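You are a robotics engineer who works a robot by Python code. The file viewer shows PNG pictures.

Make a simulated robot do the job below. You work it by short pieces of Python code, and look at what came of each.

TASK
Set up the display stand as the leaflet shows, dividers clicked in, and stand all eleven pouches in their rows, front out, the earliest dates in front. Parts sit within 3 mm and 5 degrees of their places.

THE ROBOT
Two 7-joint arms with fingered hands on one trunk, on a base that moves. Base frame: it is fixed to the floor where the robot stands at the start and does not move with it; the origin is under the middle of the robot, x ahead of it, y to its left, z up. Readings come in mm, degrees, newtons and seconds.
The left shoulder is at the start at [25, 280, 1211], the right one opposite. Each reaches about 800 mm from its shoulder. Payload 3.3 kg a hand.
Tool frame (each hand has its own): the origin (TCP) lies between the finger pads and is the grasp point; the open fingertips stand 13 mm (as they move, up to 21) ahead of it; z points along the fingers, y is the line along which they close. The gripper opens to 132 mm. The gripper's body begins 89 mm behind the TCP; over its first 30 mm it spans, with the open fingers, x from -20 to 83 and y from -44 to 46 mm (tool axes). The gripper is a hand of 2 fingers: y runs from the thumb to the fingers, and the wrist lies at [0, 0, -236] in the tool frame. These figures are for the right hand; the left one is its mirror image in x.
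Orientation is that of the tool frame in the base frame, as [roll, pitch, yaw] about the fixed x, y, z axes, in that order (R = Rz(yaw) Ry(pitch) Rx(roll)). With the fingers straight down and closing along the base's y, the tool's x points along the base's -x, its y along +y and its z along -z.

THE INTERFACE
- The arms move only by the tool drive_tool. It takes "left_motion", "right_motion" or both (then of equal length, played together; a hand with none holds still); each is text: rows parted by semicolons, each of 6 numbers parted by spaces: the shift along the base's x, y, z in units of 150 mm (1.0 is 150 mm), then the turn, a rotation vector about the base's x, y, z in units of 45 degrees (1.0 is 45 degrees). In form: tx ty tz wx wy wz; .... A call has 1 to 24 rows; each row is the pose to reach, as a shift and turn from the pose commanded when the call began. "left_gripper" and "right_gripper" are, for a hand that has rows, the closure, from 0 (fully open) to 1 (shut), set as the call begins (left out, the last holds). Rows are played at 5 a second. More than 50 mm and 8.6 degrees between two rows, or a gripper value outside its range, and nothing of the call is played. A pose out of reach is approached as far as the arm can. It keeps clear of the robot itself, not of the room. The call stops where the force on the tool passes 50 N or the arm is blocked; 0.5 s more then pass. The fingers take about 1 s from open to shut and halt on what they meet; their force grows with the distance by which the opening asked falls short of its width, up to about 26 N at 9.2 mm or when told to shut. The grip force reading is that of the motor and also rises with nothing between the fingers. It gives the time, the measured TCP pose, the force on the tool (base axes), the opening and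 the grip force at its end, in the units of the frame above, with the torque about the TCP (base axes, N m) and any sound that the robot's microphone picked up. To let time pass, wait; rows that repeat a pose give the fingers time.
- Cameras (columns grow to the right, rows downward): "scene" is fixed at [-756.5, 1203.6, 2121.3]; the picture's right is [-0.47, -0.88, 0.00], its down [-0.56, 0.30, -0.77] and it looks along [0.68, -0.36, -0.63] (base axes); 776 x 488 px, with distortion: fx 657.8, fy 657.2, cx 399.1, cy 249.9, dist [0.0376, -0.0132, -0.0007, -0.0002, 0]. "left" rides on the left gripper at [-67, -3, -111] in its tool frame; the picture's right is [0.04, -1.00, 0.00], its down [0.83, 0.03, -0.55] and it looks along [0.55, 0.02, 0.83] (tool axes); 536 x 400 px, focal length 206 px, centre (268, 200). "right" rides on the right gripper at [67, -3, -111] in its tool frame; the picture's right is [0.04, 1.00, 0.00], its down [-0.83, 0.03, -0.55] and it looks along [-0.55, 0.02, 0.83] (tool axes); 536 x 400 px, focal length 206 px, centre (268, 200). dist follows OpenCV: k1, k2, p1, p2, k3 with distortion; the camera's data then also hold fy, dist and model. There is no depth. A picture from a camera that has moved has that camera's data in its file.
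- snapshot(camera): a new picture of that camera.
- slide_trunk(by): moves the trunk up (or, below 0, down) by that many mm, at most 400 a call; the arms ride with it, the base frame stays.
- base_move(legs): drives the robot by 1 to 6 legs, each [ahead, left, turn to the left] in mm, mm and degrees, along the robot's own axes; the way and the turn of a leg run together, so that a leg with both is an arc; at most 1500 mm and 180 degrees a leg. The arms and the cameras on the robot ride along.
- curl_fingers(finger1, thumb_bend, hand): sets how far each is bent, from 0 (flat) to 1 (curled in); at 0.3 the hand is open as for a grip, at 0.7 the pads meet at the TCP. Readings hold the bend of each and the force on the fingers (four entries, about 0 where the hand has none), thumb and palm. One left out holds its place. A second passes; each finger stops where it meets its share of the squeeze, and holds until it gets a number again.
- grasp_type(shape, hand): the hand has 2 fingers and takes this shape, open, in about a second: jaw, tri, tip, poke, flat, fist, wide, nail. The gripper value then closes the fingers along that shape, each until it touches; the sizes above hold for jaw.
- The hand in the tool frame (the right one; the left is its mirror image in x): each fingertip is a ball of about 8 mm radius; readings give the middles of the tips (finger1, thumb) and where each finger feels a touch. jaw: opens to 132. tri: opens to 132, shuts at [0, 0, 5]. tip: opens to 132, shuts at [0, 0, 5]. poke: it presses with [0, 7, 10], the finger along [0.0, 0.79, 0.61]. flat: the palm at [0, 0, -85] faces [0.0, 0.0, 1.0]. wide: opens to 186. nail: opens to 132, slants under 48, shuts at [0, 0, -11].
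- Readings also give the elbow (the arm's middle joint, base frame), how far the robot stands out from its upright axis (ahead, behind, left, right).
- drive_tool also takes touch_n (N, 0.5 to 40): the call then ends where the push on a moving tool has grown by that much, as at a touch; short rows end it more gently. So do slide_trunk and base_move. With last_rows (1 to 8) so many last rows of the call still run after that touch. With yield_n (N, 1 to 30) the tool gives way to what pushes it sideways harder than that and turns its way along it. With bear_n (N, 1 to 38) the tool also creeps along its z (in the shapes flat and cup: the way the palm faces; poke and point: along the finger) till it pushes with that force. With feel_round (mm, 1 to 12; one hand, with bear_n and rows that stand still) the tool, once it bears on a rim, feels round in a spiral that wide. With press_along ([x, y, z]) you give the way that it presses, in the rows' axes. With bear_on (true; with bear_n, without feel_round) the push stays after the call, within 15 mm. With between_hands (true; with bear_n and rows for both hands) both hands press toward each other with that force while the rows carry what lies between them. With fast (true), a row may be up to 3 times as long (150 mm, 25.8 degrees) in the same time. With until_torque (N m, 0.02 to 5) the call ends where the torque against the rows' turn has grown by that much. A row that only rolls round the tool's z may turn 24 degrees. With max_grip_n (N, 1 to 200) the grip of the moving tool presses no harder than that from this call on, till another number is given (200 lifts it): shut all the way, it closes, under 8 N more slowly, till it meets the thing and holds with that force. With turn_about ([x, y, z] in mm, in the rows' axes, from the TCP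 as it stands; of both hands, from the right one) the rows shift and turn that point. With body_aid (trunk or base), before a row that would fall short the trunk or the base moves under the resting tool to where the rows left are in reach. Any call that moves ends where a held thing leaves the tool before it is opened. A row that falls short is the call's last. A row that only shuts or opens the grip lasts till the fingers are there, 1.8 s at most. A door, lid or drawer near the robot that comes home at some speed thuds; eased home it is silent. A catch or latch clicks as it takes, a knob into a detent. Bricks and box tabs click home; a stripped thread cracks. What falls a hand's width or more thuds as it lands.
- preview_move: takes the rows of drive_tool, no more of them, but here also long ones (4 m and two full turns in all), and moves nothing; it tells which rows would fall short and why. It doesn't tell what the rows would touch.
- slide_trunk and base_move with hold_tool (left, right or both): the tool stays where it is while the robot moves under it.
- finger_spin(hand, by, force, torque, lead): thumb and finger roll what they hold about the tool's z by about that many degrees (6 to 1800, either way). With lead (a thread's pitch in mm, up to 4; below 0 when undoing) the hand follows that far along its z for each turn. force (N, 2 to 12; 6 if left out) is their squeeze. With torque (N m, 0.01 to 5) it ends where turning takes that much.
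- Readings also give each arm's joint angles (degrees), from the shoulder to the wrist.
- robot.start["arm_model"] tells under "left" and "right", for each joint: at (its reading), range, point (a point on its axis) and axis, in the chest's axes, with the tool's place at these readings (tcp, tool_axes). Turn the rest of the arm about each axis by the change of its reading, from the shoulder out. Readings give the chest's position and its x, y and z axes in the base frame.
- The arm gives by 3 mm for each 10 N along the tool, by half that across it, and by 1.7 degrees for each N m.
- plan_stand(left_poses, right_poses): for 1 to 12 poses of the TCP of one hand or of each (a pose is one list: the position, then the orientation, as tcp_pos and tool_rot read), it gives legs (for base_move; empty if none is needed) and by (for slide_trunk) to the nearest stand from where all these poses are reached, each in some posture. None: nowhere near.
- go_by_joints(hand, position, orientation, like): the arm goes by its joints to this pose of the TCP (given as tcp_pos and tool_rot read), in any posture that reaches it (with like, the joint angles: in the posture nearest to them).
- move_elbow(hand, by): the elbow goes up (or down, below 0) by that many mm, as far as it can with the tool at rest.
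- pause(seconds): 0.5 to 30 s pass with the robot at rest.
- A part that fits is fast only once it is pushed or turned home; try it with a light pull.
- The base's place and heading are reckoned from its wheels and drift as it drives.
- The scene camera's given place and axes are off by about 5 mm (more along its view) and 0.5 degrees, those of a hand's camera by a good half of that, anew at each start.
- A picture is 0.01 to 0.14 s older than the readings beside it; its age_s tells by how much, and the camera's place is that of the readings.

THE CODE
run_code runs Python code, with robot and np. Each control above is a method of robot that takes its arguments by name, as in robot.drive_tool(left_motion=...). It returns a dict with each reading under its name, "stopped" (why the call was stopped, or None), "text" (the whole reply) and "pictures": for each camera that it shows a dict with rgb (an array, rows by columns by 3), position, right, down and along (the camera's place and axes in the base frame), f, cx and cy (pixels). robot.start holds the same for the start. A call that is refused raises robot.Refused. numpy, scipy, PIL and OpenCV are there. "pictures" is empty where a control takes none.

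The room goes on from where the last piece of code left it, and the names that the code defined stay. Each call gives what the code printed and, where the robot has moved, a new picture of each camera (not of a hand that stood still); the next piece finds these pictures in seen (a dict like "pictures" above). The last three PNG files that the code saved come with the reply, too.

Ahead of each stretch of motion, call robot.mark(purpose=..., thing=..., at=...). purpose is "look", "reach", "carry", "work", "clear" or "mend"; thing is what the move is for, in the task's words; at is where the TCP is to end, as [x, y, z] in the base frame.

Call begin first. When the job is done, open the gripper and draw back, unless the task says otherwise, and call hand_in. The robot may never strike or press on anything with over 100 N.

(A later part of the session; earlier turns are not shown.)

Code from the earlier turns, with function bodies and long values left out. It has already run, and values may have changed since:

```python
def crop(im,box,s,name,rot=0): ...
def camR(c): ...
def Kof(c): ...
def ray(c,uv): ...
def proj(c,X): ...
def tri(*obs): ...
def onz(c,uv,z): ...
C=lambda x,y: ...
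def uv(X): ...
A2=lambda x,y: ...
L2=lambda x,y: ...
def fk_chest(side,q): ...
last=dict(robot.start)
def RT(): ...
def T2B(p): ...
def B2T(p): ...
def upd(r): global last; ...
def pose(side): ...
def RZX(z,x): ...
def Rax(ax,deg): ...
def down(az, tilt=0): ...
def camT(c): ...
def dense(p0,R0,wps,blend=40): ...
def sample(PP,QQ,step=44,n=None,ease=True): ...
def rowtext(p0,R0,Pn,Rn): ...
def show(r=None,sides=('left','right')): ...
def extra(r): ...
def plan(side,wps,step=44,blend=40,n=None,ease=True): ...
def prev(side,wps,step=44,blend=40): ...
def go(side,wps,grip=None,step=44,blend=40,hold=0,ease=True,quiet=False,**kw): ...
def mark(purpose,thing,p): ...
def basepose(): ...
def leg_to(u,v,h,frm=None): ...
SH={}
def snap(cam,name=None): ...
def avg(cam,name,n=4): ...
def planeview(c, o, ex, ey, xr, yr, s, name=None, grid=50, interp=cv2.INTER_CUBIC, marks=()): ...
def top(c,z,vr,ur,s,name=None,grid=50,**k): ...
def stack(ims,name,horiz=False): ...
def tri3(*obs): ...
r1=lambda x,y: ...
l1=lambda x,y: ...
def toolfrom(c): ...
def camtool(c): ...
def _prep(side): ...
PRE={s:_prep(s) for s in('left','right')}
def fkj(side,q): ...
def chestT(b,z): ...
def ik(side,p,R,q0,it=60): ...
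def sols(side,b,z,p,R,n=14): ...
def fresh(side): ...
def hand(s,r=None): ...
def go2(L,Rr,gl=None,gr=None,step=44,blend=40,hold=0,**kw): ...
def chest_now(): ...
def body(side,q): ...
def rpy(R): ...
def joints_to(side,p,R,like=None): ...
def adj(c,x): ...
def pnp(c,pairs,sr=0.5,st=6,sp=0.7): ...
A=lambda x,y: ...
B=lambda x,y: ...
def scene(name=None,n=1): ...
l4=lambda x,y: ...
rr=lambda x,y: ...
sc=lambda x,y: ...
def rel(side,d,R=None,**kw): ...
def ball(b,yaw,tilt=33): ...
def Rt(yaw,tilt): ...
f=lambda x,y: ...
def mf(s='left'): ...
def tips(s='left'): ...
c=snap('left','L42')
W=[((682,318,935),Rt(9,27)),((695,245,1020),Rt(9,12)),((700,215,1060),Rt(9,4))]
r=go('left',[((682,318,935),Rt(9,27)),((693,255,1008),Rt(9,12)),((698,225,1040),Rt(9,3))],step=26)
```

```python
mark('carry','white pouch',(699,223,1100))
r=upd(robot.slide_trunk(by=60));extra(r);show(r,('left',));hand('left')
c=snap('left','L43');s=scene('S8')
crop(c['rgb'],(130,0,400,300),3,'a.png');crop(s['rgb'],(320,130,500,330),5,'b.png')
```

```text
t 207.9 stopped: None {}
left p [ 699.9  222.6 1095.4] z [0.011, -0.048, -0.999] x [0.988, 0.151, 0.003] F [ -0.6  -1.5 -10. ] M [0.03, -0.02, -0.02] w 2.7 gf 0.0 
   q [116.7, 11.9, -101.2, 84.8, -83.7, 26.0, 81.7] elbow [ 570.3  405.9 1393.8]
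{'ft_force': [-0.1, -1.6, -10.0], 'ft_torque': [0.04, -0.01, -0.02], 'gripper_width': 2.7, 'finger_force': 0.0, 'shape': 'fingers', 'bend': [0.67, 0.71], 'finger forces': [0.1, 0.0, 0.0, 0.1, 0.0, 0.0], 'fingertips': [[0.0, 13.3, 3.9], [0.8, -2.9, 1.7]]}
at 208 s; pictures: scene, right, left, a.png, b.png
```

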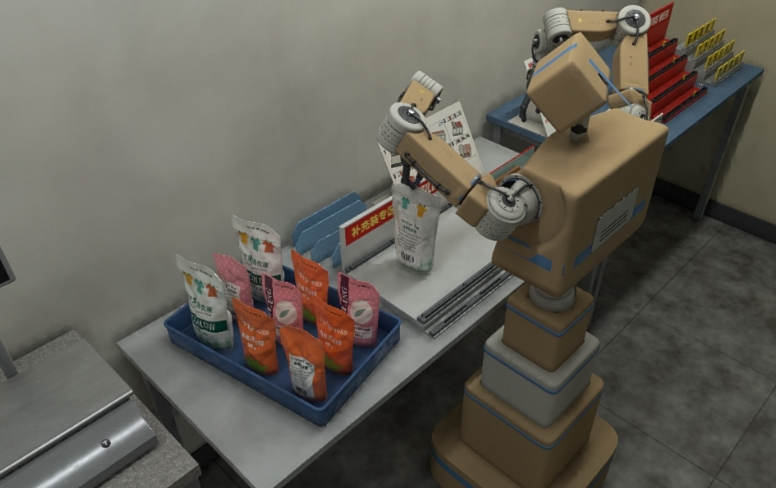

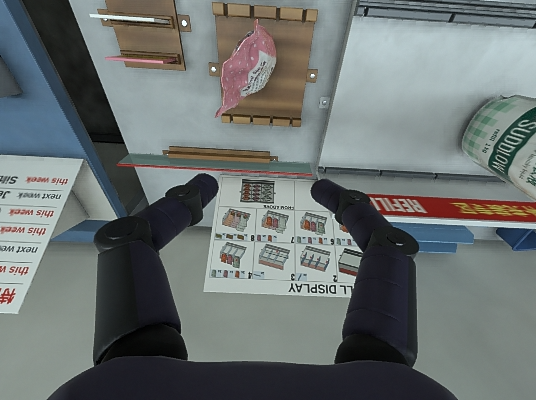

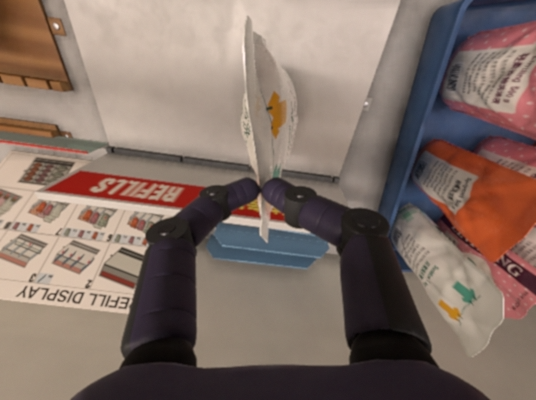

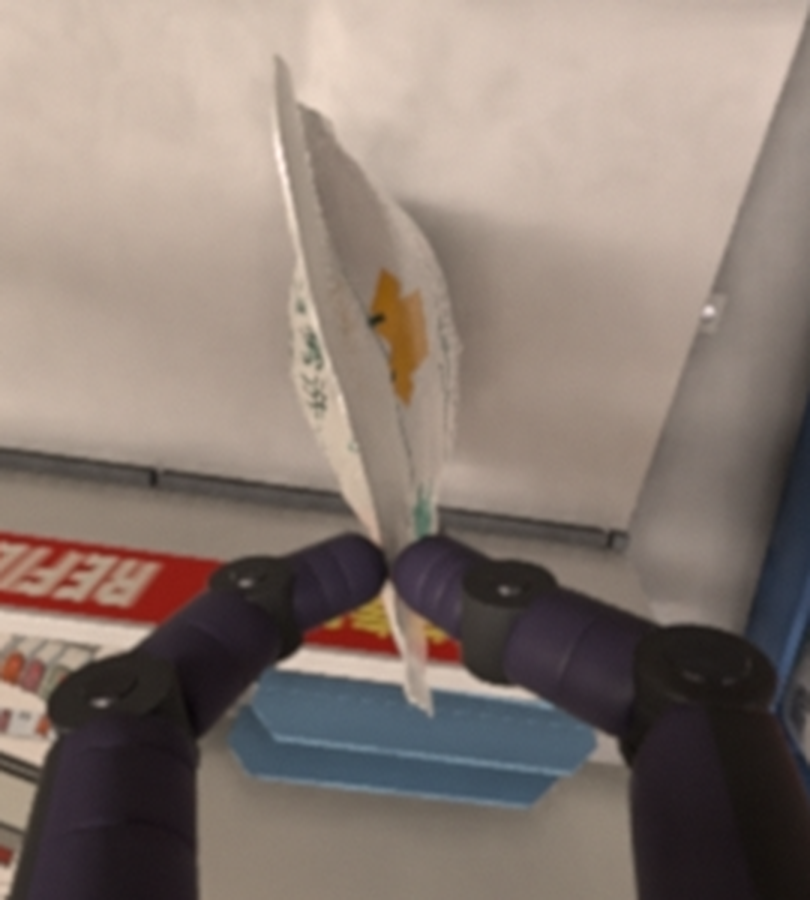

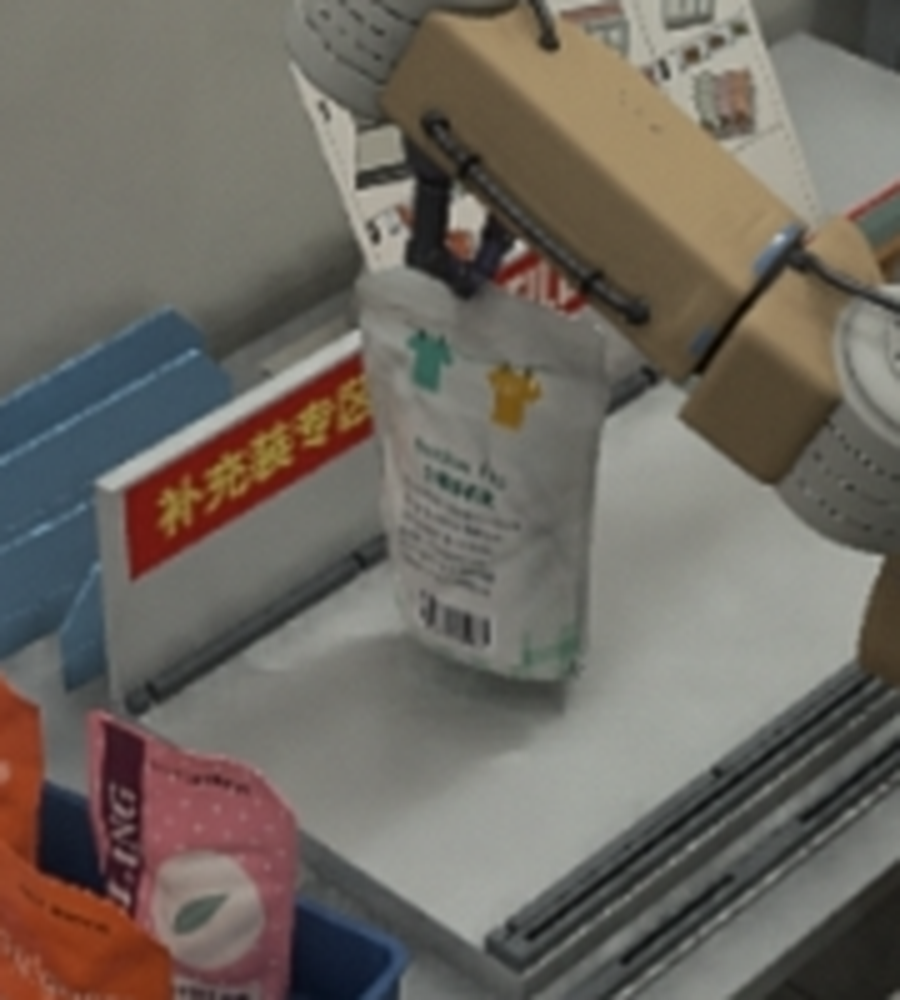

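```python
c=snap('left','L44');s=scene('S9');cr=snap('right','R16')
p,R=pose('left');print(p,tips('left'))
A=planeview(s,p,R[:,0],(0,0,-1),(130,-130),(-60,330),2.5,None,50)
A.save('b.png')
crop(c['rgb'],(130,0,400,300),3,'a.png')
print(proj(s,tips('left')))
```

```text
[ 699.9  222.6 1095.4] [array([ 702. ,  209.3, 1092.2]), array([ 700.3,  225.5, 1093.6])]
[[416.  185. ]
 [412.6 187.1]]
at 211 s; pictures: b.png, a.png
```

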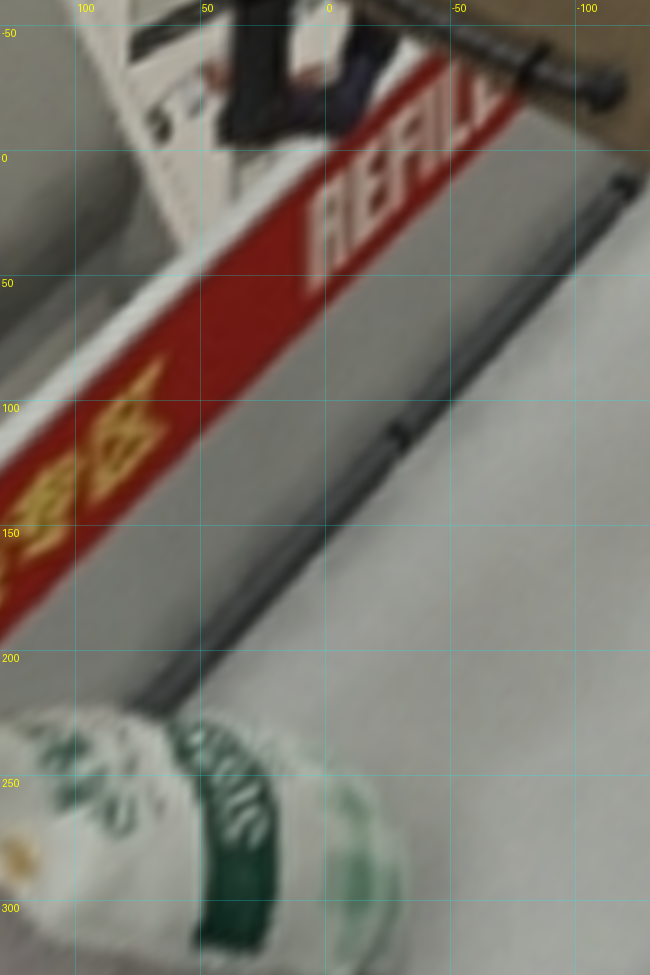

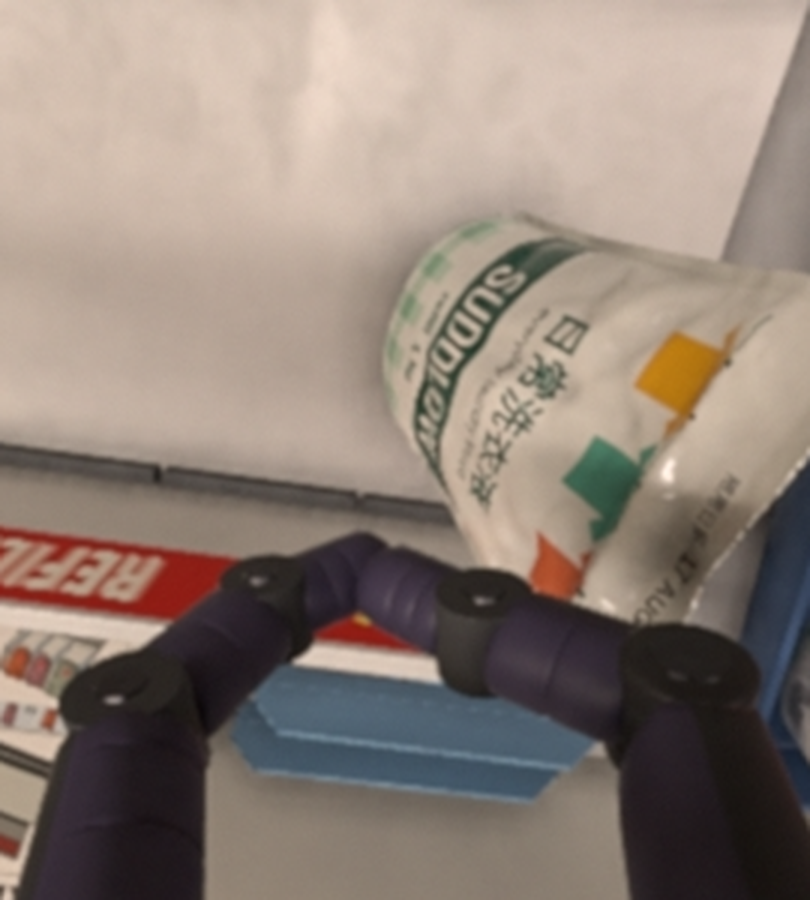

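```python
c=avg('left','L45',3);s=scene('S10',3)
crop(c['rgb'],(150,0,536,330),3,'a.png');crop(s['rgb'],(150,170,520,430),4,'b.png')
r=robot.snapshot(camera='right');print(r['text'][:600])
```

```text
taken
at 212 s; pictures: a.png, b.png
```

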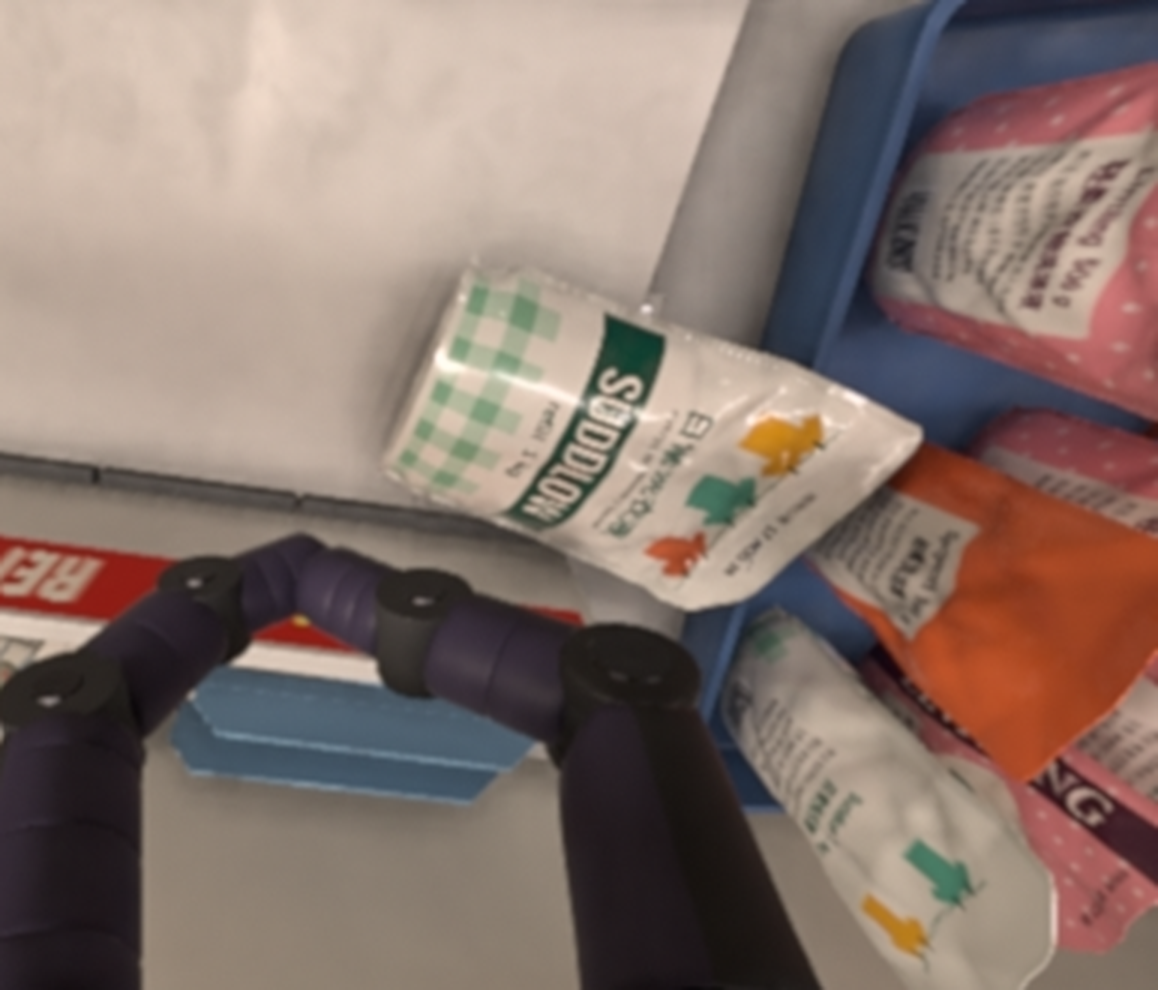

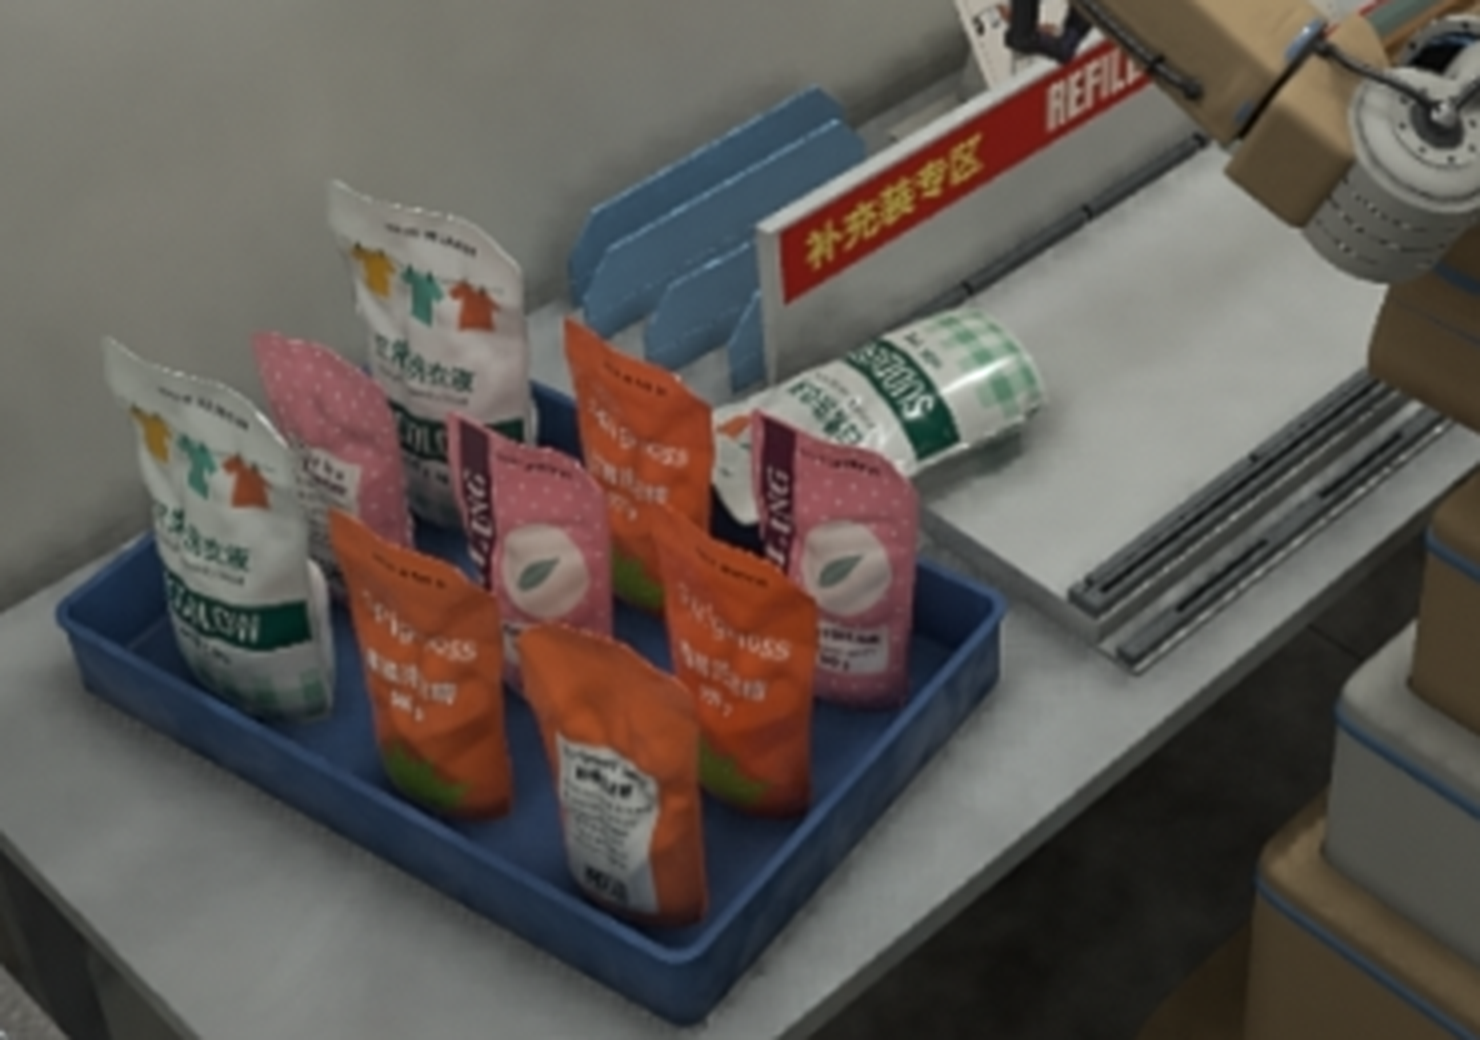

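```python
cr=avg('right','R17',3)
crop(cr['rgb'],(336,0,536,300),3,'c.png')
c=SH['L45'];s=SH['S10']
top(c,840,(620,180),(920,560),2.2,'a.png',50)
top(s,840,(620,180),(920,560),2.2,'b.png',50)
print(c['position'],cr['position'])
```

```text
[ 631.   220.9 1210. ] [ 565.2 -259.5 1263.4]
at 212 s; pictures: c.png, a.png, b.png
```

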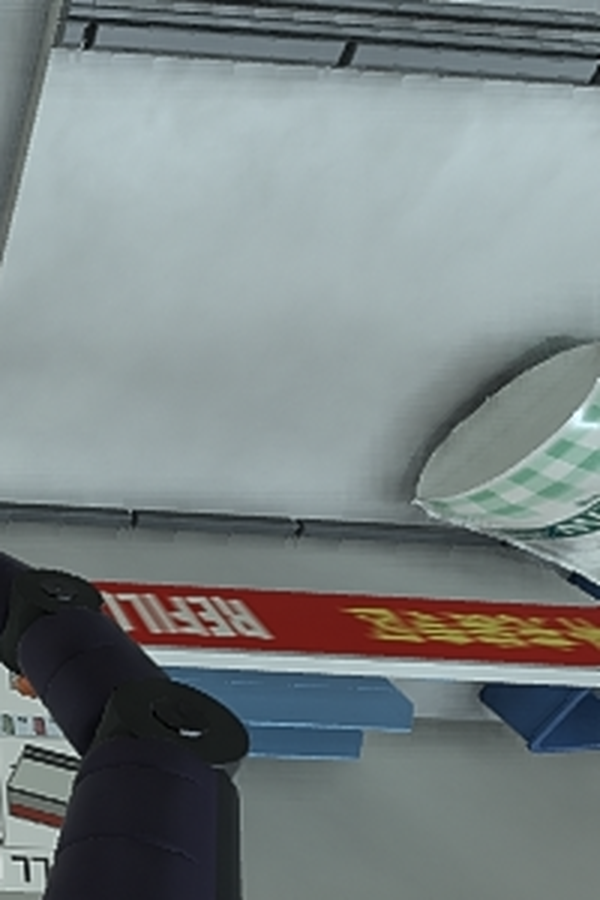

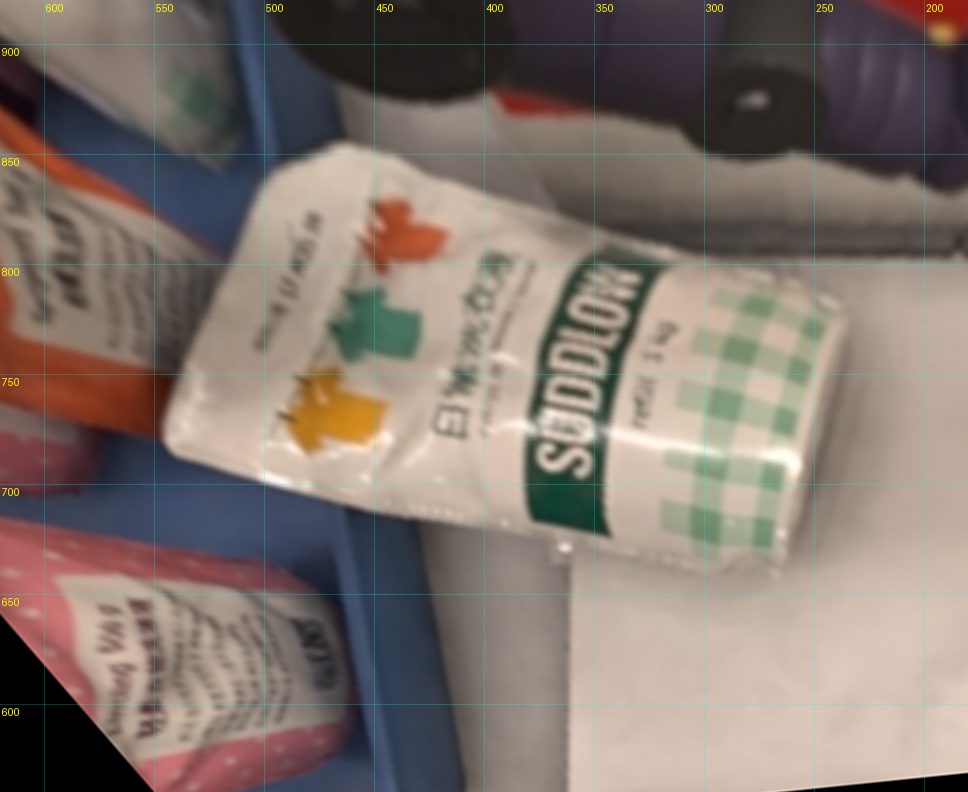

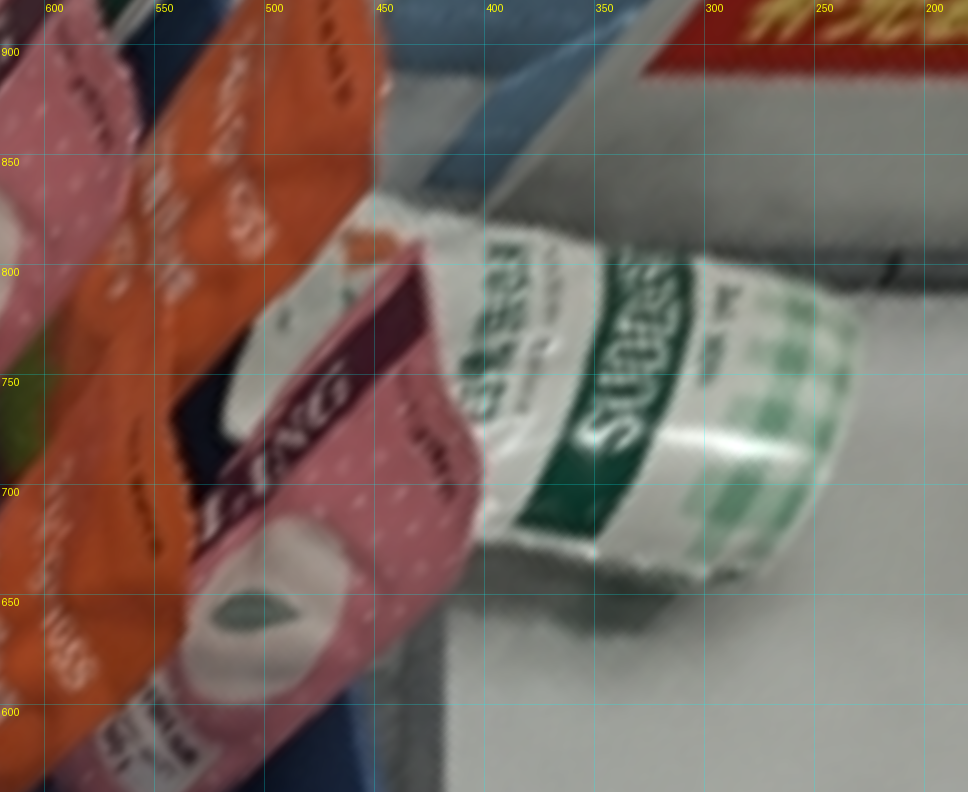

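```python
def pp(px,py,vr0=620,ur0=920,s_=2.2,z=840): return (ur0-py/s_,vr0-px/s_,z)
c=SH['L45'];s=SH['S10']
for nm,a,b in [('near top corner',(168,447),(228,437)),('band near low',(608,535),(590,538)),('band near up',(532,520),(515,525)),('bottom near',(775,572),(745,575)),('bottom far',(848,308),(862,315)),('S of SUDD',(562,465),(605,440)),('far seam band',(668,265),(690,258)),('orange shirt',(405,238),(372,245))]:
    print(nm,tri3((c,pp(*a)),(s,pp(*b))))
print(basepose(),last['chest position'])
for pitch in (10,20,30):
  for yaw in (0,-12):
    z_=np.array([np.cos(np.radians(pitch))*np.cos(np.radians(yaw)),np.cos(np.radians(pitch))*np.sin(np.radians(yaw)),-np.sin(np.radians(pitch))])
    for sg in (1,-1):
        R_=RZX(z_,[0,sg,0])
        s_=sols('left',basepose(),1271,(755,410,835),R_,10)
        print(pitch,yaw,sg,np.round(R_[:,1],2),[(round(x[0]),np.round(x[1]).tolist(),np.round(x[2]).tolist()) for x in s_[:1]])
print(PRE['left'][4].tolist())
```

```text
near top corner (array([710.7, 527.4, 856.5]), array([2.5, 2.5]))
band near low (array([678.8, 346.5, 833.9]), array([1.5, 1.5]))
band near up (array([685.2, 381.2, 834.1]), array([0.8, 0.8]))
bottom near (array([663.6, 271.1, 829.8]), array([3.4, 3.4]))
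bottom far (array([775.3, 233.2, 845.3]), array([2.7, 2.7]))
S of SUDD (array([705.6, 358.3, 856.7]), array([0.5, 0.5]))
far seam band (array([795.1, 313.9, 849. ]), array([0.4, 0.4]))
orange shirt (array([818. , 442.8, 828.7]), array([0.6, 0.6]))
[283.4  95.4  -0.4] [246.8, 180.5, 1269.9]
10 0 1 [ 0.2 -0.   1. ] [(48, [-6.0, 25.0, -34.0, 83.0, 33.0, 3.0, 29.0], [305.0, 484.0, 1001.0])]
10 0 -1 [-0.2 -0.  -1. ] [(29, [-0.0, 31.0, -47.0, 82.0, 43.0, -1.0, -143.0], [326.0, 504.0, 1011.0])]
10 -12 1 [0.2 0.  1. ] [(56, [-5.0, 33.0, -33.0, 82.0, 21.0, 11.0, 37.0], [312.0, 521.0, 1020.0])]
10 -12 -1 [-0.2  0.  -1. ] [(23, [-7.0, 29.0, -24.0, 82.0, 13.0, 12.0, -149.0], [300.0, 507.0, 1012.0])]
20 0 1 [ 0.3 -0.   0.9] [(47, [1.0, 37.0, -48.0, 93.0, 37.0, -18.0, 37.0], [332.0, 532.0, 1027.0])]
20 0 -1 [-0.3 -0.  -0.9] [(29, [23.0, 45.0, -87.0, 90.0, 55.0, -29.0, -127.0], [400.0, 558.0, 1062.0])]
20 -12 1 [0.3 0.  0.9] [(52, [-2.0, 41.0, -38.0, 92.0, 18.0, -7.0, 43.0], [322.0, 552.0, 1041.0])]
20 -12 -1 [-0.3  0.  -0.9] [(44, [6.0, 47.0, -56.0, 91.0, 29.0, -9.0, -128.0], [350.0, 571.0, 1060.0])]
30 0 1 [ 0.5 -0.   0.9] [(43, [-6.0, 30.0, -26.0, 101.0, 15.0, -31.0, 29.0], [308.0, 509.0, 1013.0])]
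30 0 -1 [-0.5 -0.  -0.9] [(45, [24.0, 50.0, -80.0, 99.0, 38.0, -39.0, -124.0], [401.0, 577.0, 1082.0])]
30 -12 1 [0.5 0.  0.9] [(46, [11.0, 52.0, -56.0, 98.0, 18.0, -23.0, 59.0], [364.0, 590.0, 1082.0])]
30 -12 -1 [-0.5  0.  -0.9] [(46, [24.0, 56.0, -76.0, 98.0, 26.0, -24.0, -114.0], [393.0, 599.0, 1104.0])]
[[-66.0, 170.0], [-23.0, 147.0], [-147.0, 147.0], [2.0, 144.0], [-84.0, 84.0], [-115.0, 115.0], [-172.0, 172.0]]
at 212 s; pictures: none, as the robot has not moved
```

```python
def side_R(yaw,pitch,roll=0):
    z_=np.array([np.cos(np.radians(pitch))*np.cos(np.radians(yaw)),np.cos(np.radians(pitch))*np.sin(np.radians(yaw)),-np.sin(np.radians(pitch))])
    return RZX(z_,[-np.sin(np.radians(yaw)),np.cos(np.radians(yaw)),0])@Rax([0,0,1],roll)
def ikn(side,p,R,q0):
    c_,Rc=chest_now();q,pts=ik(side,Rc.T@(np.array(p,float)-c_),Rc.T@R,q0);return q
Rg=side_R(2,20)
q0=np.array(last['left_joint angles'])
Pp=(615,405,905)
q1=ikn('left',Pp,side_R(2,24),[0,35,-40,110,30,-25,37]);print(q1)
for t in np.linspace(0,1,9):
    p_,R_,pts=body('left',q0+(q1-q0)*t);print(np.round(p_),np.round(R_[:,2],2),'wrist',np.round(pts[5]),'elbow',np.round(pts[3]))
q=q1
for P_,R_ in [((660,417,858),Rg),((752,420,838),Rg),((765,425,880),side_R(3,15,30)),((785,430,950),side_R(4,10,65)),((800,432,990),side_R(5,8,90)),((800,432,940),side_R(5,8,90)),((650,415,975),side_R(5,8,90))]:
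    q=ikn('left',P_,R_,q);p_,R2,pts=body('left',q);print(P_,np.round(q),'x',np.round(R_[:,0],2),'wrist',np.round(pts[5]),'elbow',np.round(pts[3]))
```

```text
[-28.3  42.3 -41.8 129.9  52.9 -24.1  12.8]
[ 698.  221. 1097.] [ 0.  -0.1 -1. ] wrist [ 695.  232. 1333.] elbow [ 573.  404. 1394.]
[ 661.  124. 1026.] [-0.1 -0.4 -0.9] wrist [ 689.  216. 1241.] elbow [ 595.  423. 1309.]
[ 619.   41. 1009.] [-0.2 -0.7 -0.7] wrist [ 665.  208. 1169.] elbow [ 589.  442. 1223.]
[ 606.   -6. 1029.] [-0.1 -0.9 -0.4] wrist [ 632.  212. 1116.] elbow [ 557.  462. 1144.]
[ 629.   -3. 1052.] [ 0.1 -1.  -0.1] wrist [ 597.  230. 1075.] elbow [ 503.  481. 1081.]
[ 669.   52. 1049.] [ 0.5 -0.9  0. ] wrist [ 558.  261. 1042.] elbow [ 434.  501. 1039.]
[ 694.  151. 1011.] [ 0.8 -0.6 -0. ] wrist [ 512.  302. 1016.] elbow [ 357.  520. 1023.]
[678. 275. 955.] [ 0.9 -0.3 -0.2] wrist [ 459.  349. 1001.] elbow [ 283.  539. 1032.]
[615. 405. 905.] [ 0.9  0.  -0.4] wrist [ 399.  397. 1001.] elbow [ 218.  557. 1062.]
(660, 417, 858) [-19.  40. -43. 111.  46. -16.  26.] x [-0.  1. -0.] wrist [438. 409. 939.] elbow [ 251.  545. 1042.]
(752, 420, 838) [ -3.  35. -42.  94.  34. -18.  34.] x [-0.  1. -0.] wrist [530. 412. 919.] elbow [ 317.  523. 1020.]
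(765, 425, 880) [  1.  39. -48.  98.  42. -20.   5.] x [0.1 0.9 0.5] wrist [537. 413. 941.] elbow [ 332.  539. 1031.]
(785, 430, 950) [  8.  44. -53. 106.  48. -26. -32.] x [0.1 0.4 0.9] wrist [553. 414. 991.] elbow [ 356.  559. 1050.]
(800, 432, 990) [ 13.  46. -55. 110.  51. -32. -58.] x [0.1 0.  1. ] wrist [ 567.  412. 1023.] elbow [ 374.  567. 1062.]
(800, 432, 940) [ 12.  42. -57.  99.  51. -24. -54.] x [0.1 0.  1. ] wrist [567. 412. 973.] elbow [ 371.  550. 1046.]
(650, 415, 975) [-10.  48. -64. 129.  75. -14. -79.] x [0.1 0.  1. ] wrist [ 417.  395. 1008.] elbow [ 283.  572. 1058.]
at 212 s; pictures: none, as the robot has not moved
```

```python
def sim(side,wps,q=None,step=44,every=2):
    p0,R0,Pn,Rn=plan(side,wps,step,40)
    q=np.array(last[side+'_joint angles']) if q is None else q
    for i,(P_,R_) in enumerate(zip(Pn,Rn)):
        q2=ikn(side,P_,R_,q)
        if q2 is None: print(i,'no ik',np.round(P_));continue
        q=q2
        if i%every==0 or i==len(Pn)-1:
            p_,R2,pts=body(side,q);print(i,np.round(P_),np.round(q).astype(int).tolist(),'wr',np.round(pts[5]),'el',np.round(pts[3]))
    return q
W=[((655,405,900),side_R(2,24))]
prev('left',W);sim('left',W)
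```

```text
15 rows: every row is in reach
left fingertips at the last pose, as now bent (base frame): [[503.0, 591.0, 913.0], [493.0, 588.0, 910.0]]
0 [ 698.  231. 1087.] [115, 17, -99, 92, -82, 21, 88] wr [ 685.  249. 1322.] el [ 573.  430. 1385.]
2 [ 691.  257. 1058.] [110, 31, -96, 112, -76, 6, 106] wr [ 642.  296. 1286.] el [ 561.  498. 1354.]
4 [ 685.  284. 1030.] [104, 42, -97, 128, -71, -12, 119] wr [ 597.  335. 1243.] el [ 540.  546. 1323.]
6 [ 678.  310. 1001.] [96, 51, -100, 138, -65, -33, 126] wr [ 553.  364. 1194.] el [ 516.  580. 1286.]
8 [672. 337. 973.] [80, 62, -101, 141, -46, -55, 113] wr [ 513.  384. 1141.] el [ 469.  616. 1236.]
10 [665. 364. 944.] [32, 65, -91, 138, 44, -57, 32] wr [ 478.  395. 1085.] el [ 388.  626. 1146.]
12 [659. 390. 916.] [17, 57, -90, 130, 72, -41, 19] wr [ 451.  398. 1028.] el [ 362.  601. 1095.]
14 [655. 405. 900.] [13, 53, -90, 123, 78, -35, 23] wr [439. 397. 996.] el [ 352.  588. 1077.]
at 212 s; pictures: scene, left
```

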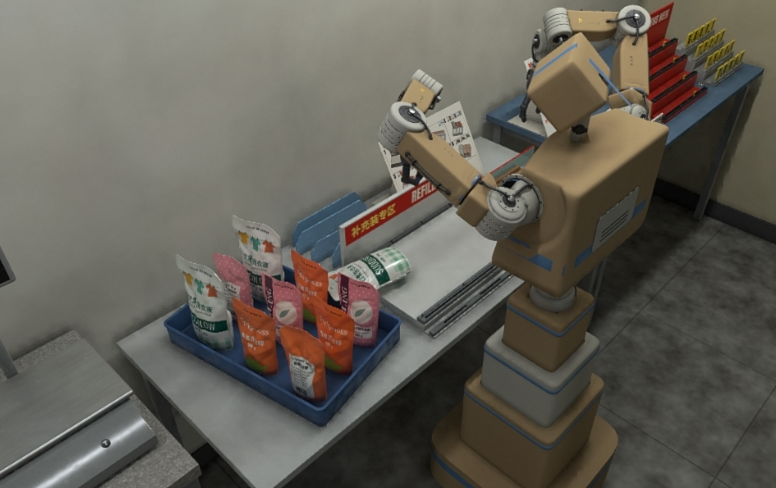

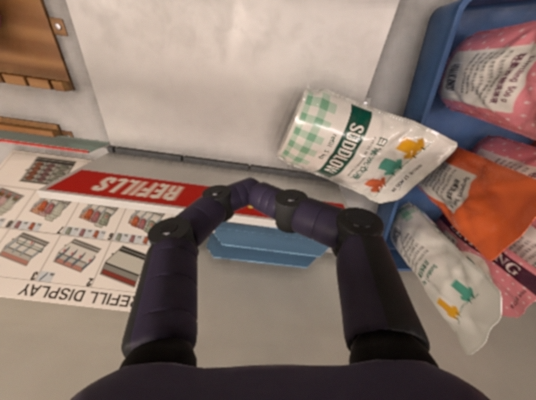

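```python
mark('mend','white pouch',(652,410,880))
r=go('left',[((652,410,885),side_R(2,23))],grip=0.38)
hand('left');print(tips('left'))
c=avg('left','L46',2);crop(c['rgb'],(0,0,536,400),2,'a.png',rot=0)
```

```text
>> left joints allow a turn about the tool's z of: [200.0, -150.0]
t 215.4 stopped: None {}
left p [651.5 411.4 887.6] z [0.92, 0.034, -0.391] x [-0.037, 0.999, -0.0] F [0.3 0.1 0.3] M [0.03, 0.03, -0.02] w 82.1 gf 0.1 
   q [6.6, 52.3, -83.3, 120.2, 74.4, -30.9, 25.6] elbow [ 331.2  589.9 1070. ]
{'ft_force': [0.2, 0.2, 0.3], 'ft_torque': [0.02, 0.04, -0.02], 'gripper_width': 82.1, 'finger_force': 0.1, 'shape': 'jaw', 'bend': [0.45, 0.46], 'finger forces': [0.1, 0.0, 0.0, 0.0, 0.0, 0.1], 'fingertips': [[-1.0, 48.9, 6.4], [-0.2, -48.7, 5.1]]}
[array([676.5, 411.3, 930.1]), array([637.2, 410.7, 840.8])]
at 215 s; pictures: scene, left, a.png
```

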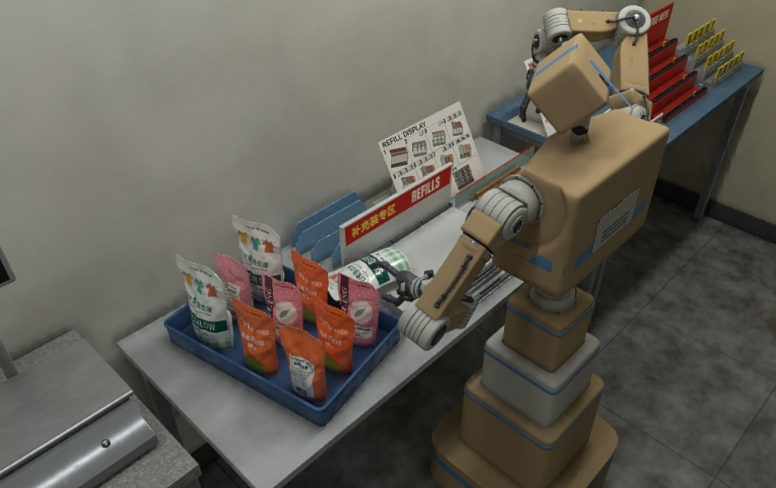

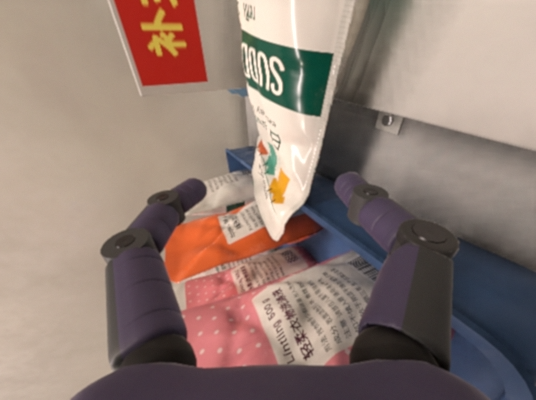

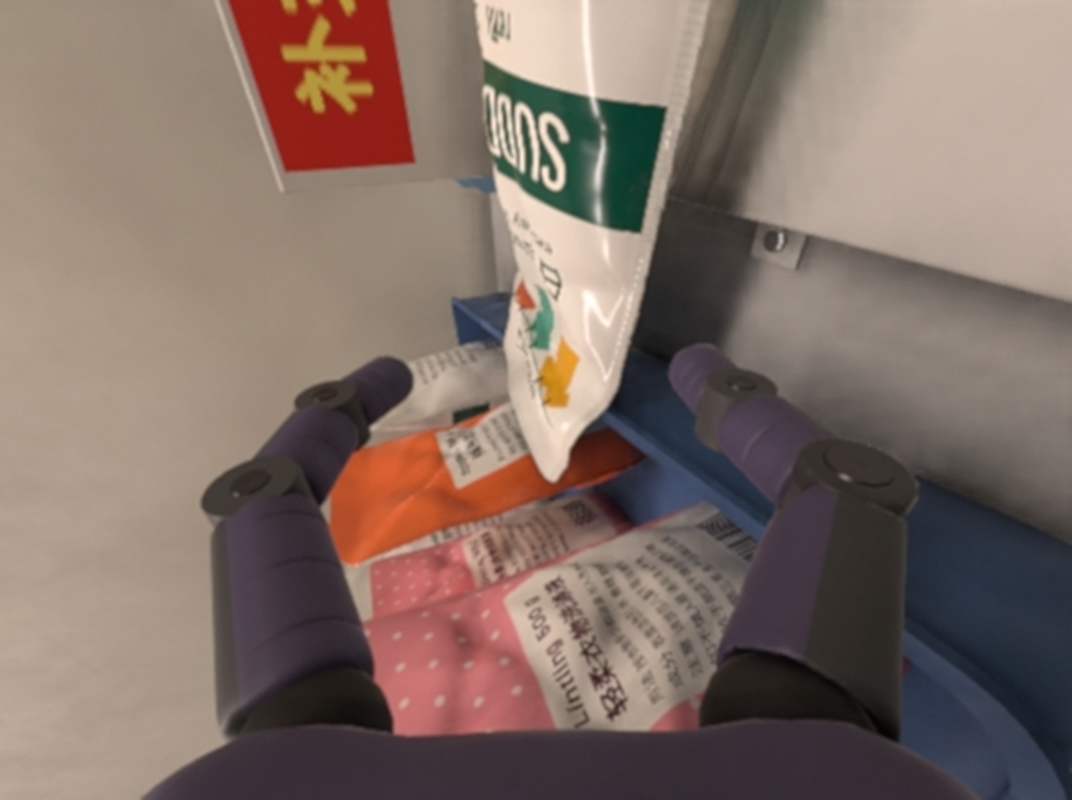

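```python
c2=SH['L46'];c=SH['L45']
def rp(c,uv): return c['position']+300*ray(c,uv)
for nm,a,b in [('near top corner',(168,447),(553,480)),('band near low',(608,535),(668,107)),('band near up',(532,520),(641,232)),('S',(562,465),(555,150)),('yellow shirt',(470,412),(558,372)),('green shirt',(378,328),(541,318))]:
    print(nm,tri3((c,pp(*a)),(c2,rp(c2,(b[0]/2,b[1]/2)))))
for uv in [(632,330),(618,385),(590,420)]:
    d=ray(c2,(uv[0]/2,uv[1]/2));print(uv,[np.round(c2['position']+d*(u_-c2['position'][0])/d[0]) for u_ in (690,700)])
```

```text
near top corner (array([714.4, 532.8, 851.7]), array([0.6, 0.6]))
band near low (array([677.4, 344.7, 830.2]), array([2.1, 2.1]))
band near up (array([685.2, 382.1, 828.5]), array([0.9, 0.9]))
S (array([705. , 356.3, 855.4]), array([2.1, 2.1]))
yellow shirt (array([723.5, 431. , 841.6]), array([25.4, 25.4]))
green shirt (array([773.9, 451.9, 832.3]), array([0.9, 0.9]))
(632, 330) [array([690., 425., 823.]), array([700., 431., 816.])]
(618, 385) [array([690., 453., 828.]), array([700., 461., 821.])]
(590, 420) [array([690., 470., 842.]), array([700., 479., 836.])]
at 215 s; pictures: none, as the robot has not moved
```

```python
mark('mend','white pouch',(754,424,832))
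r=go('left',[((675,419,843),side_R(2,20)),((754,424,832),side_R(2,20))],step=20,blend=20,touch_n=8)
hand('left');print(tips('left'))
c=avg('left','L47',2);crop(c['rgb'],(0,0,536,400),2,'a.png',rot=0)
```

```text
>> left joints allow a turn about the tool's z of: [250.0, -180.0]
t 221.0 stopped: None {}
left p [751.7 423.9 833.1] z [0.94, 0.027, -0.339] x [-0.028, 1.0, 0.003] F [0.2 0.4 0.5] M [0.03, 0.01, 0.0] w 82.1 gf 0.1 
   q [15.6, 43.7, -75.1, 90.1, 51.2, -25.8, 49.0] elbow [ 375.2  557.2 1051. ]
{'ft_force': [0.1, 0.5, 0.5], 'ft_torque': [0.03, 0.02, 0.0], 'gripper_width': 82.1, 'finger_force': 0.1, 'shape': 'jaw', 'bend': [0.45, 0.46], 'finger forces': [0.0, 0.1, 0.0, 0.0, 0.0, 0.0], 'fingertips': [[-1.0, 48.9, 6.4], [-0.2, -48.7, 5.1]]}
[array([774.3, 423.3, 876.9]), array([740. , 423.5, 785.6])]
at 221 s; pictures: scene, left, a.png
```

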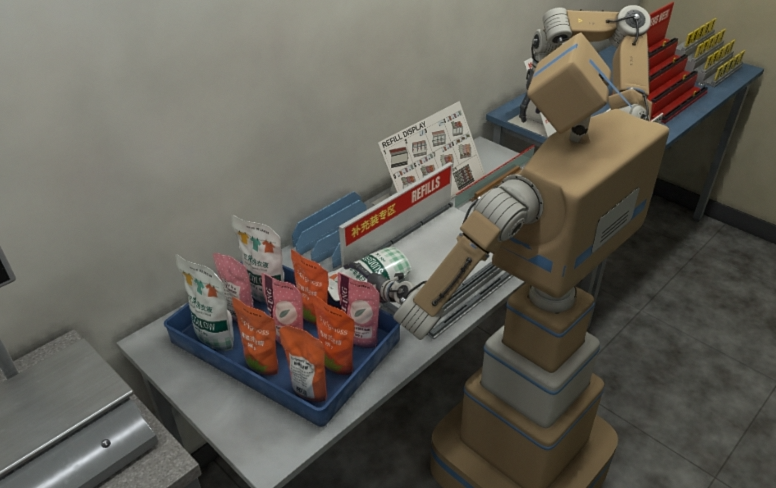

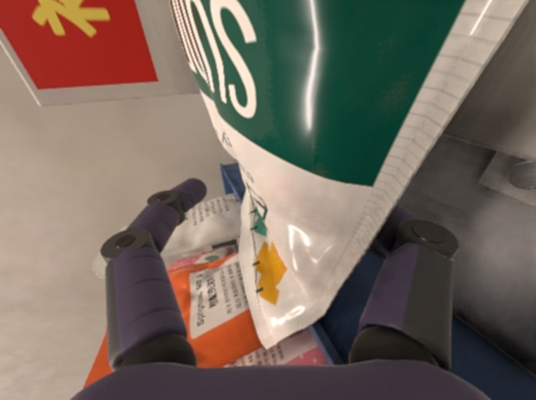

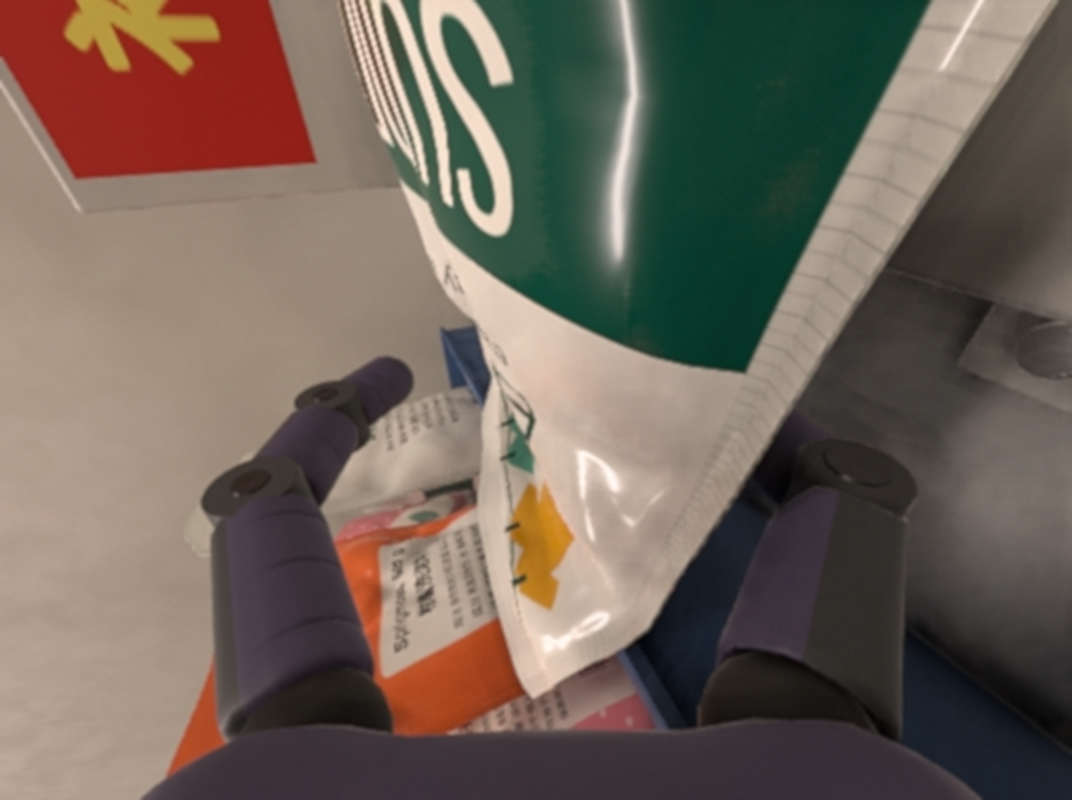

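```python
mark('mend','white pouch',(755,424,834))
r=go('left',[((755,424,834),side_R(2,18))],grip=1.0,hold=9,max_grip_n=200)
hand('left');print(tips('left'))
c=avg('left','L48',2);crop(c['rgb'],(0,0,536,400),2,'a.png',rot=0)
```

```text
>> left joints allow a turn about the tool's z of: [250.0, -180.0]
t 223.5 stopped: None {}
left p [755.6 423.2 833.8] z [0.95, 0.034, -0.309] x [-0.038, 0.999, -0.007] F [ 0.2  0.  -0.3] M [0.01, -0.03, -0.03] w 31.6 gf 0.0 
   q [15.2, 42.3, -74.9, 87.9, 52.7, -23.9, 49.4] elbow [ 372.5  551.4 1045.4]
{'ft_force': [0.2, 0.1, -0.3], 'mean force': [-0.4, -0.45, -0.96], 'ft_torque': [0.02, -0.02, -0.03], 'gripper_width': 31.6, 'finger_force': 0.0, 'shape': 'jaw', 'bend': [0.65, 0.56], 'finger forces': [0.0, 0.0, 0.0, 0.1, 0.0, 0.1], 'fingertips': [[-0.2, 16.9, 5.8], [-0.1, -32.8, 4.7]]}
[array([766.3, 423.5, 848.1]), array([749.9, 422.7, 801.2])]
at 223 s; pictures: scene, left, a.png
```

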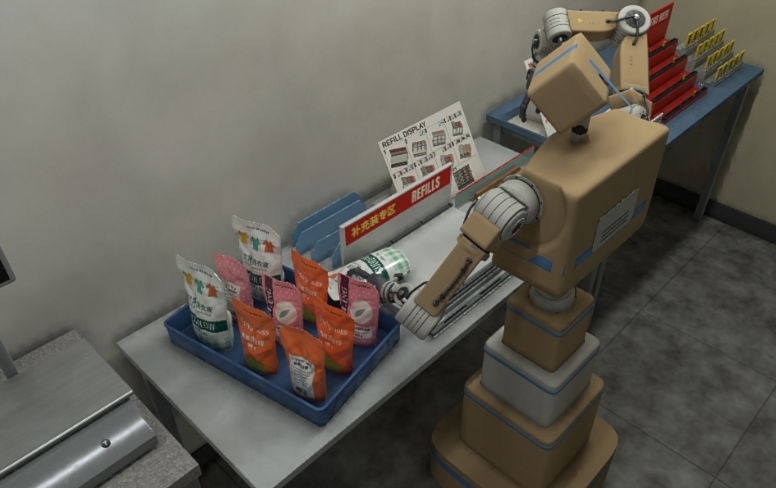

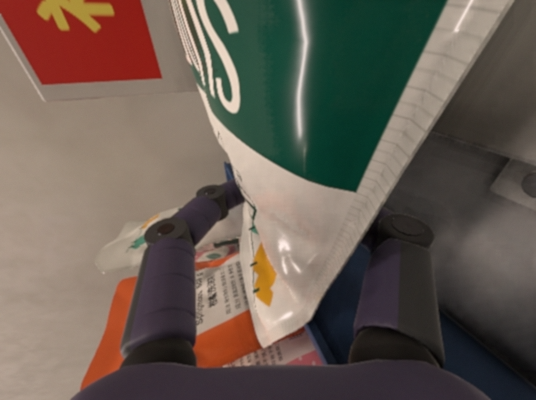

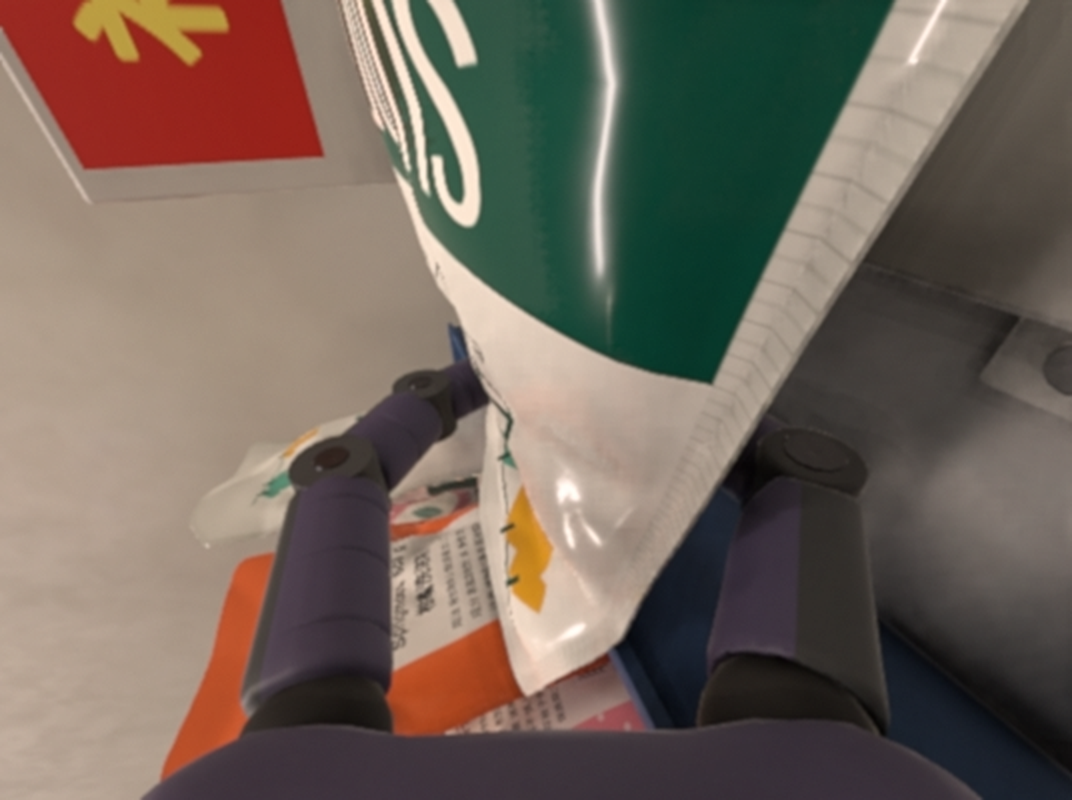

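```python
r=upd(robot.pause(seconds=0.5));hand('left');print(tips('left'))
c=avg('left','L49',1);crop(c['rgb'],(0,0,536,400),2,'a.png',rot=0)
```

```text
{'ft_force': [-0.3, 1.3, -0.8], 'mean force': [0.03, 0.31, 0.08], 'ft_torque': [0.08, -0.03, 0.02], 'gripper_width': 26.7, 'finger_force': 0.0, 'shape': 'jaw', 'bend': [0.66, 0.55], 'finger forces': [0.1, 0.1, 0.0, 0.0, 0.1, 0.1], 'fingertips': [[-0.6, 11.9, 7.6], [0.2, -33.9, 5.3]]}
[array([766.4, 423.2, 843. ]), array([750.1, 423.2, 800.1])]
at 224 s; pictures: scene, left, a.png
```

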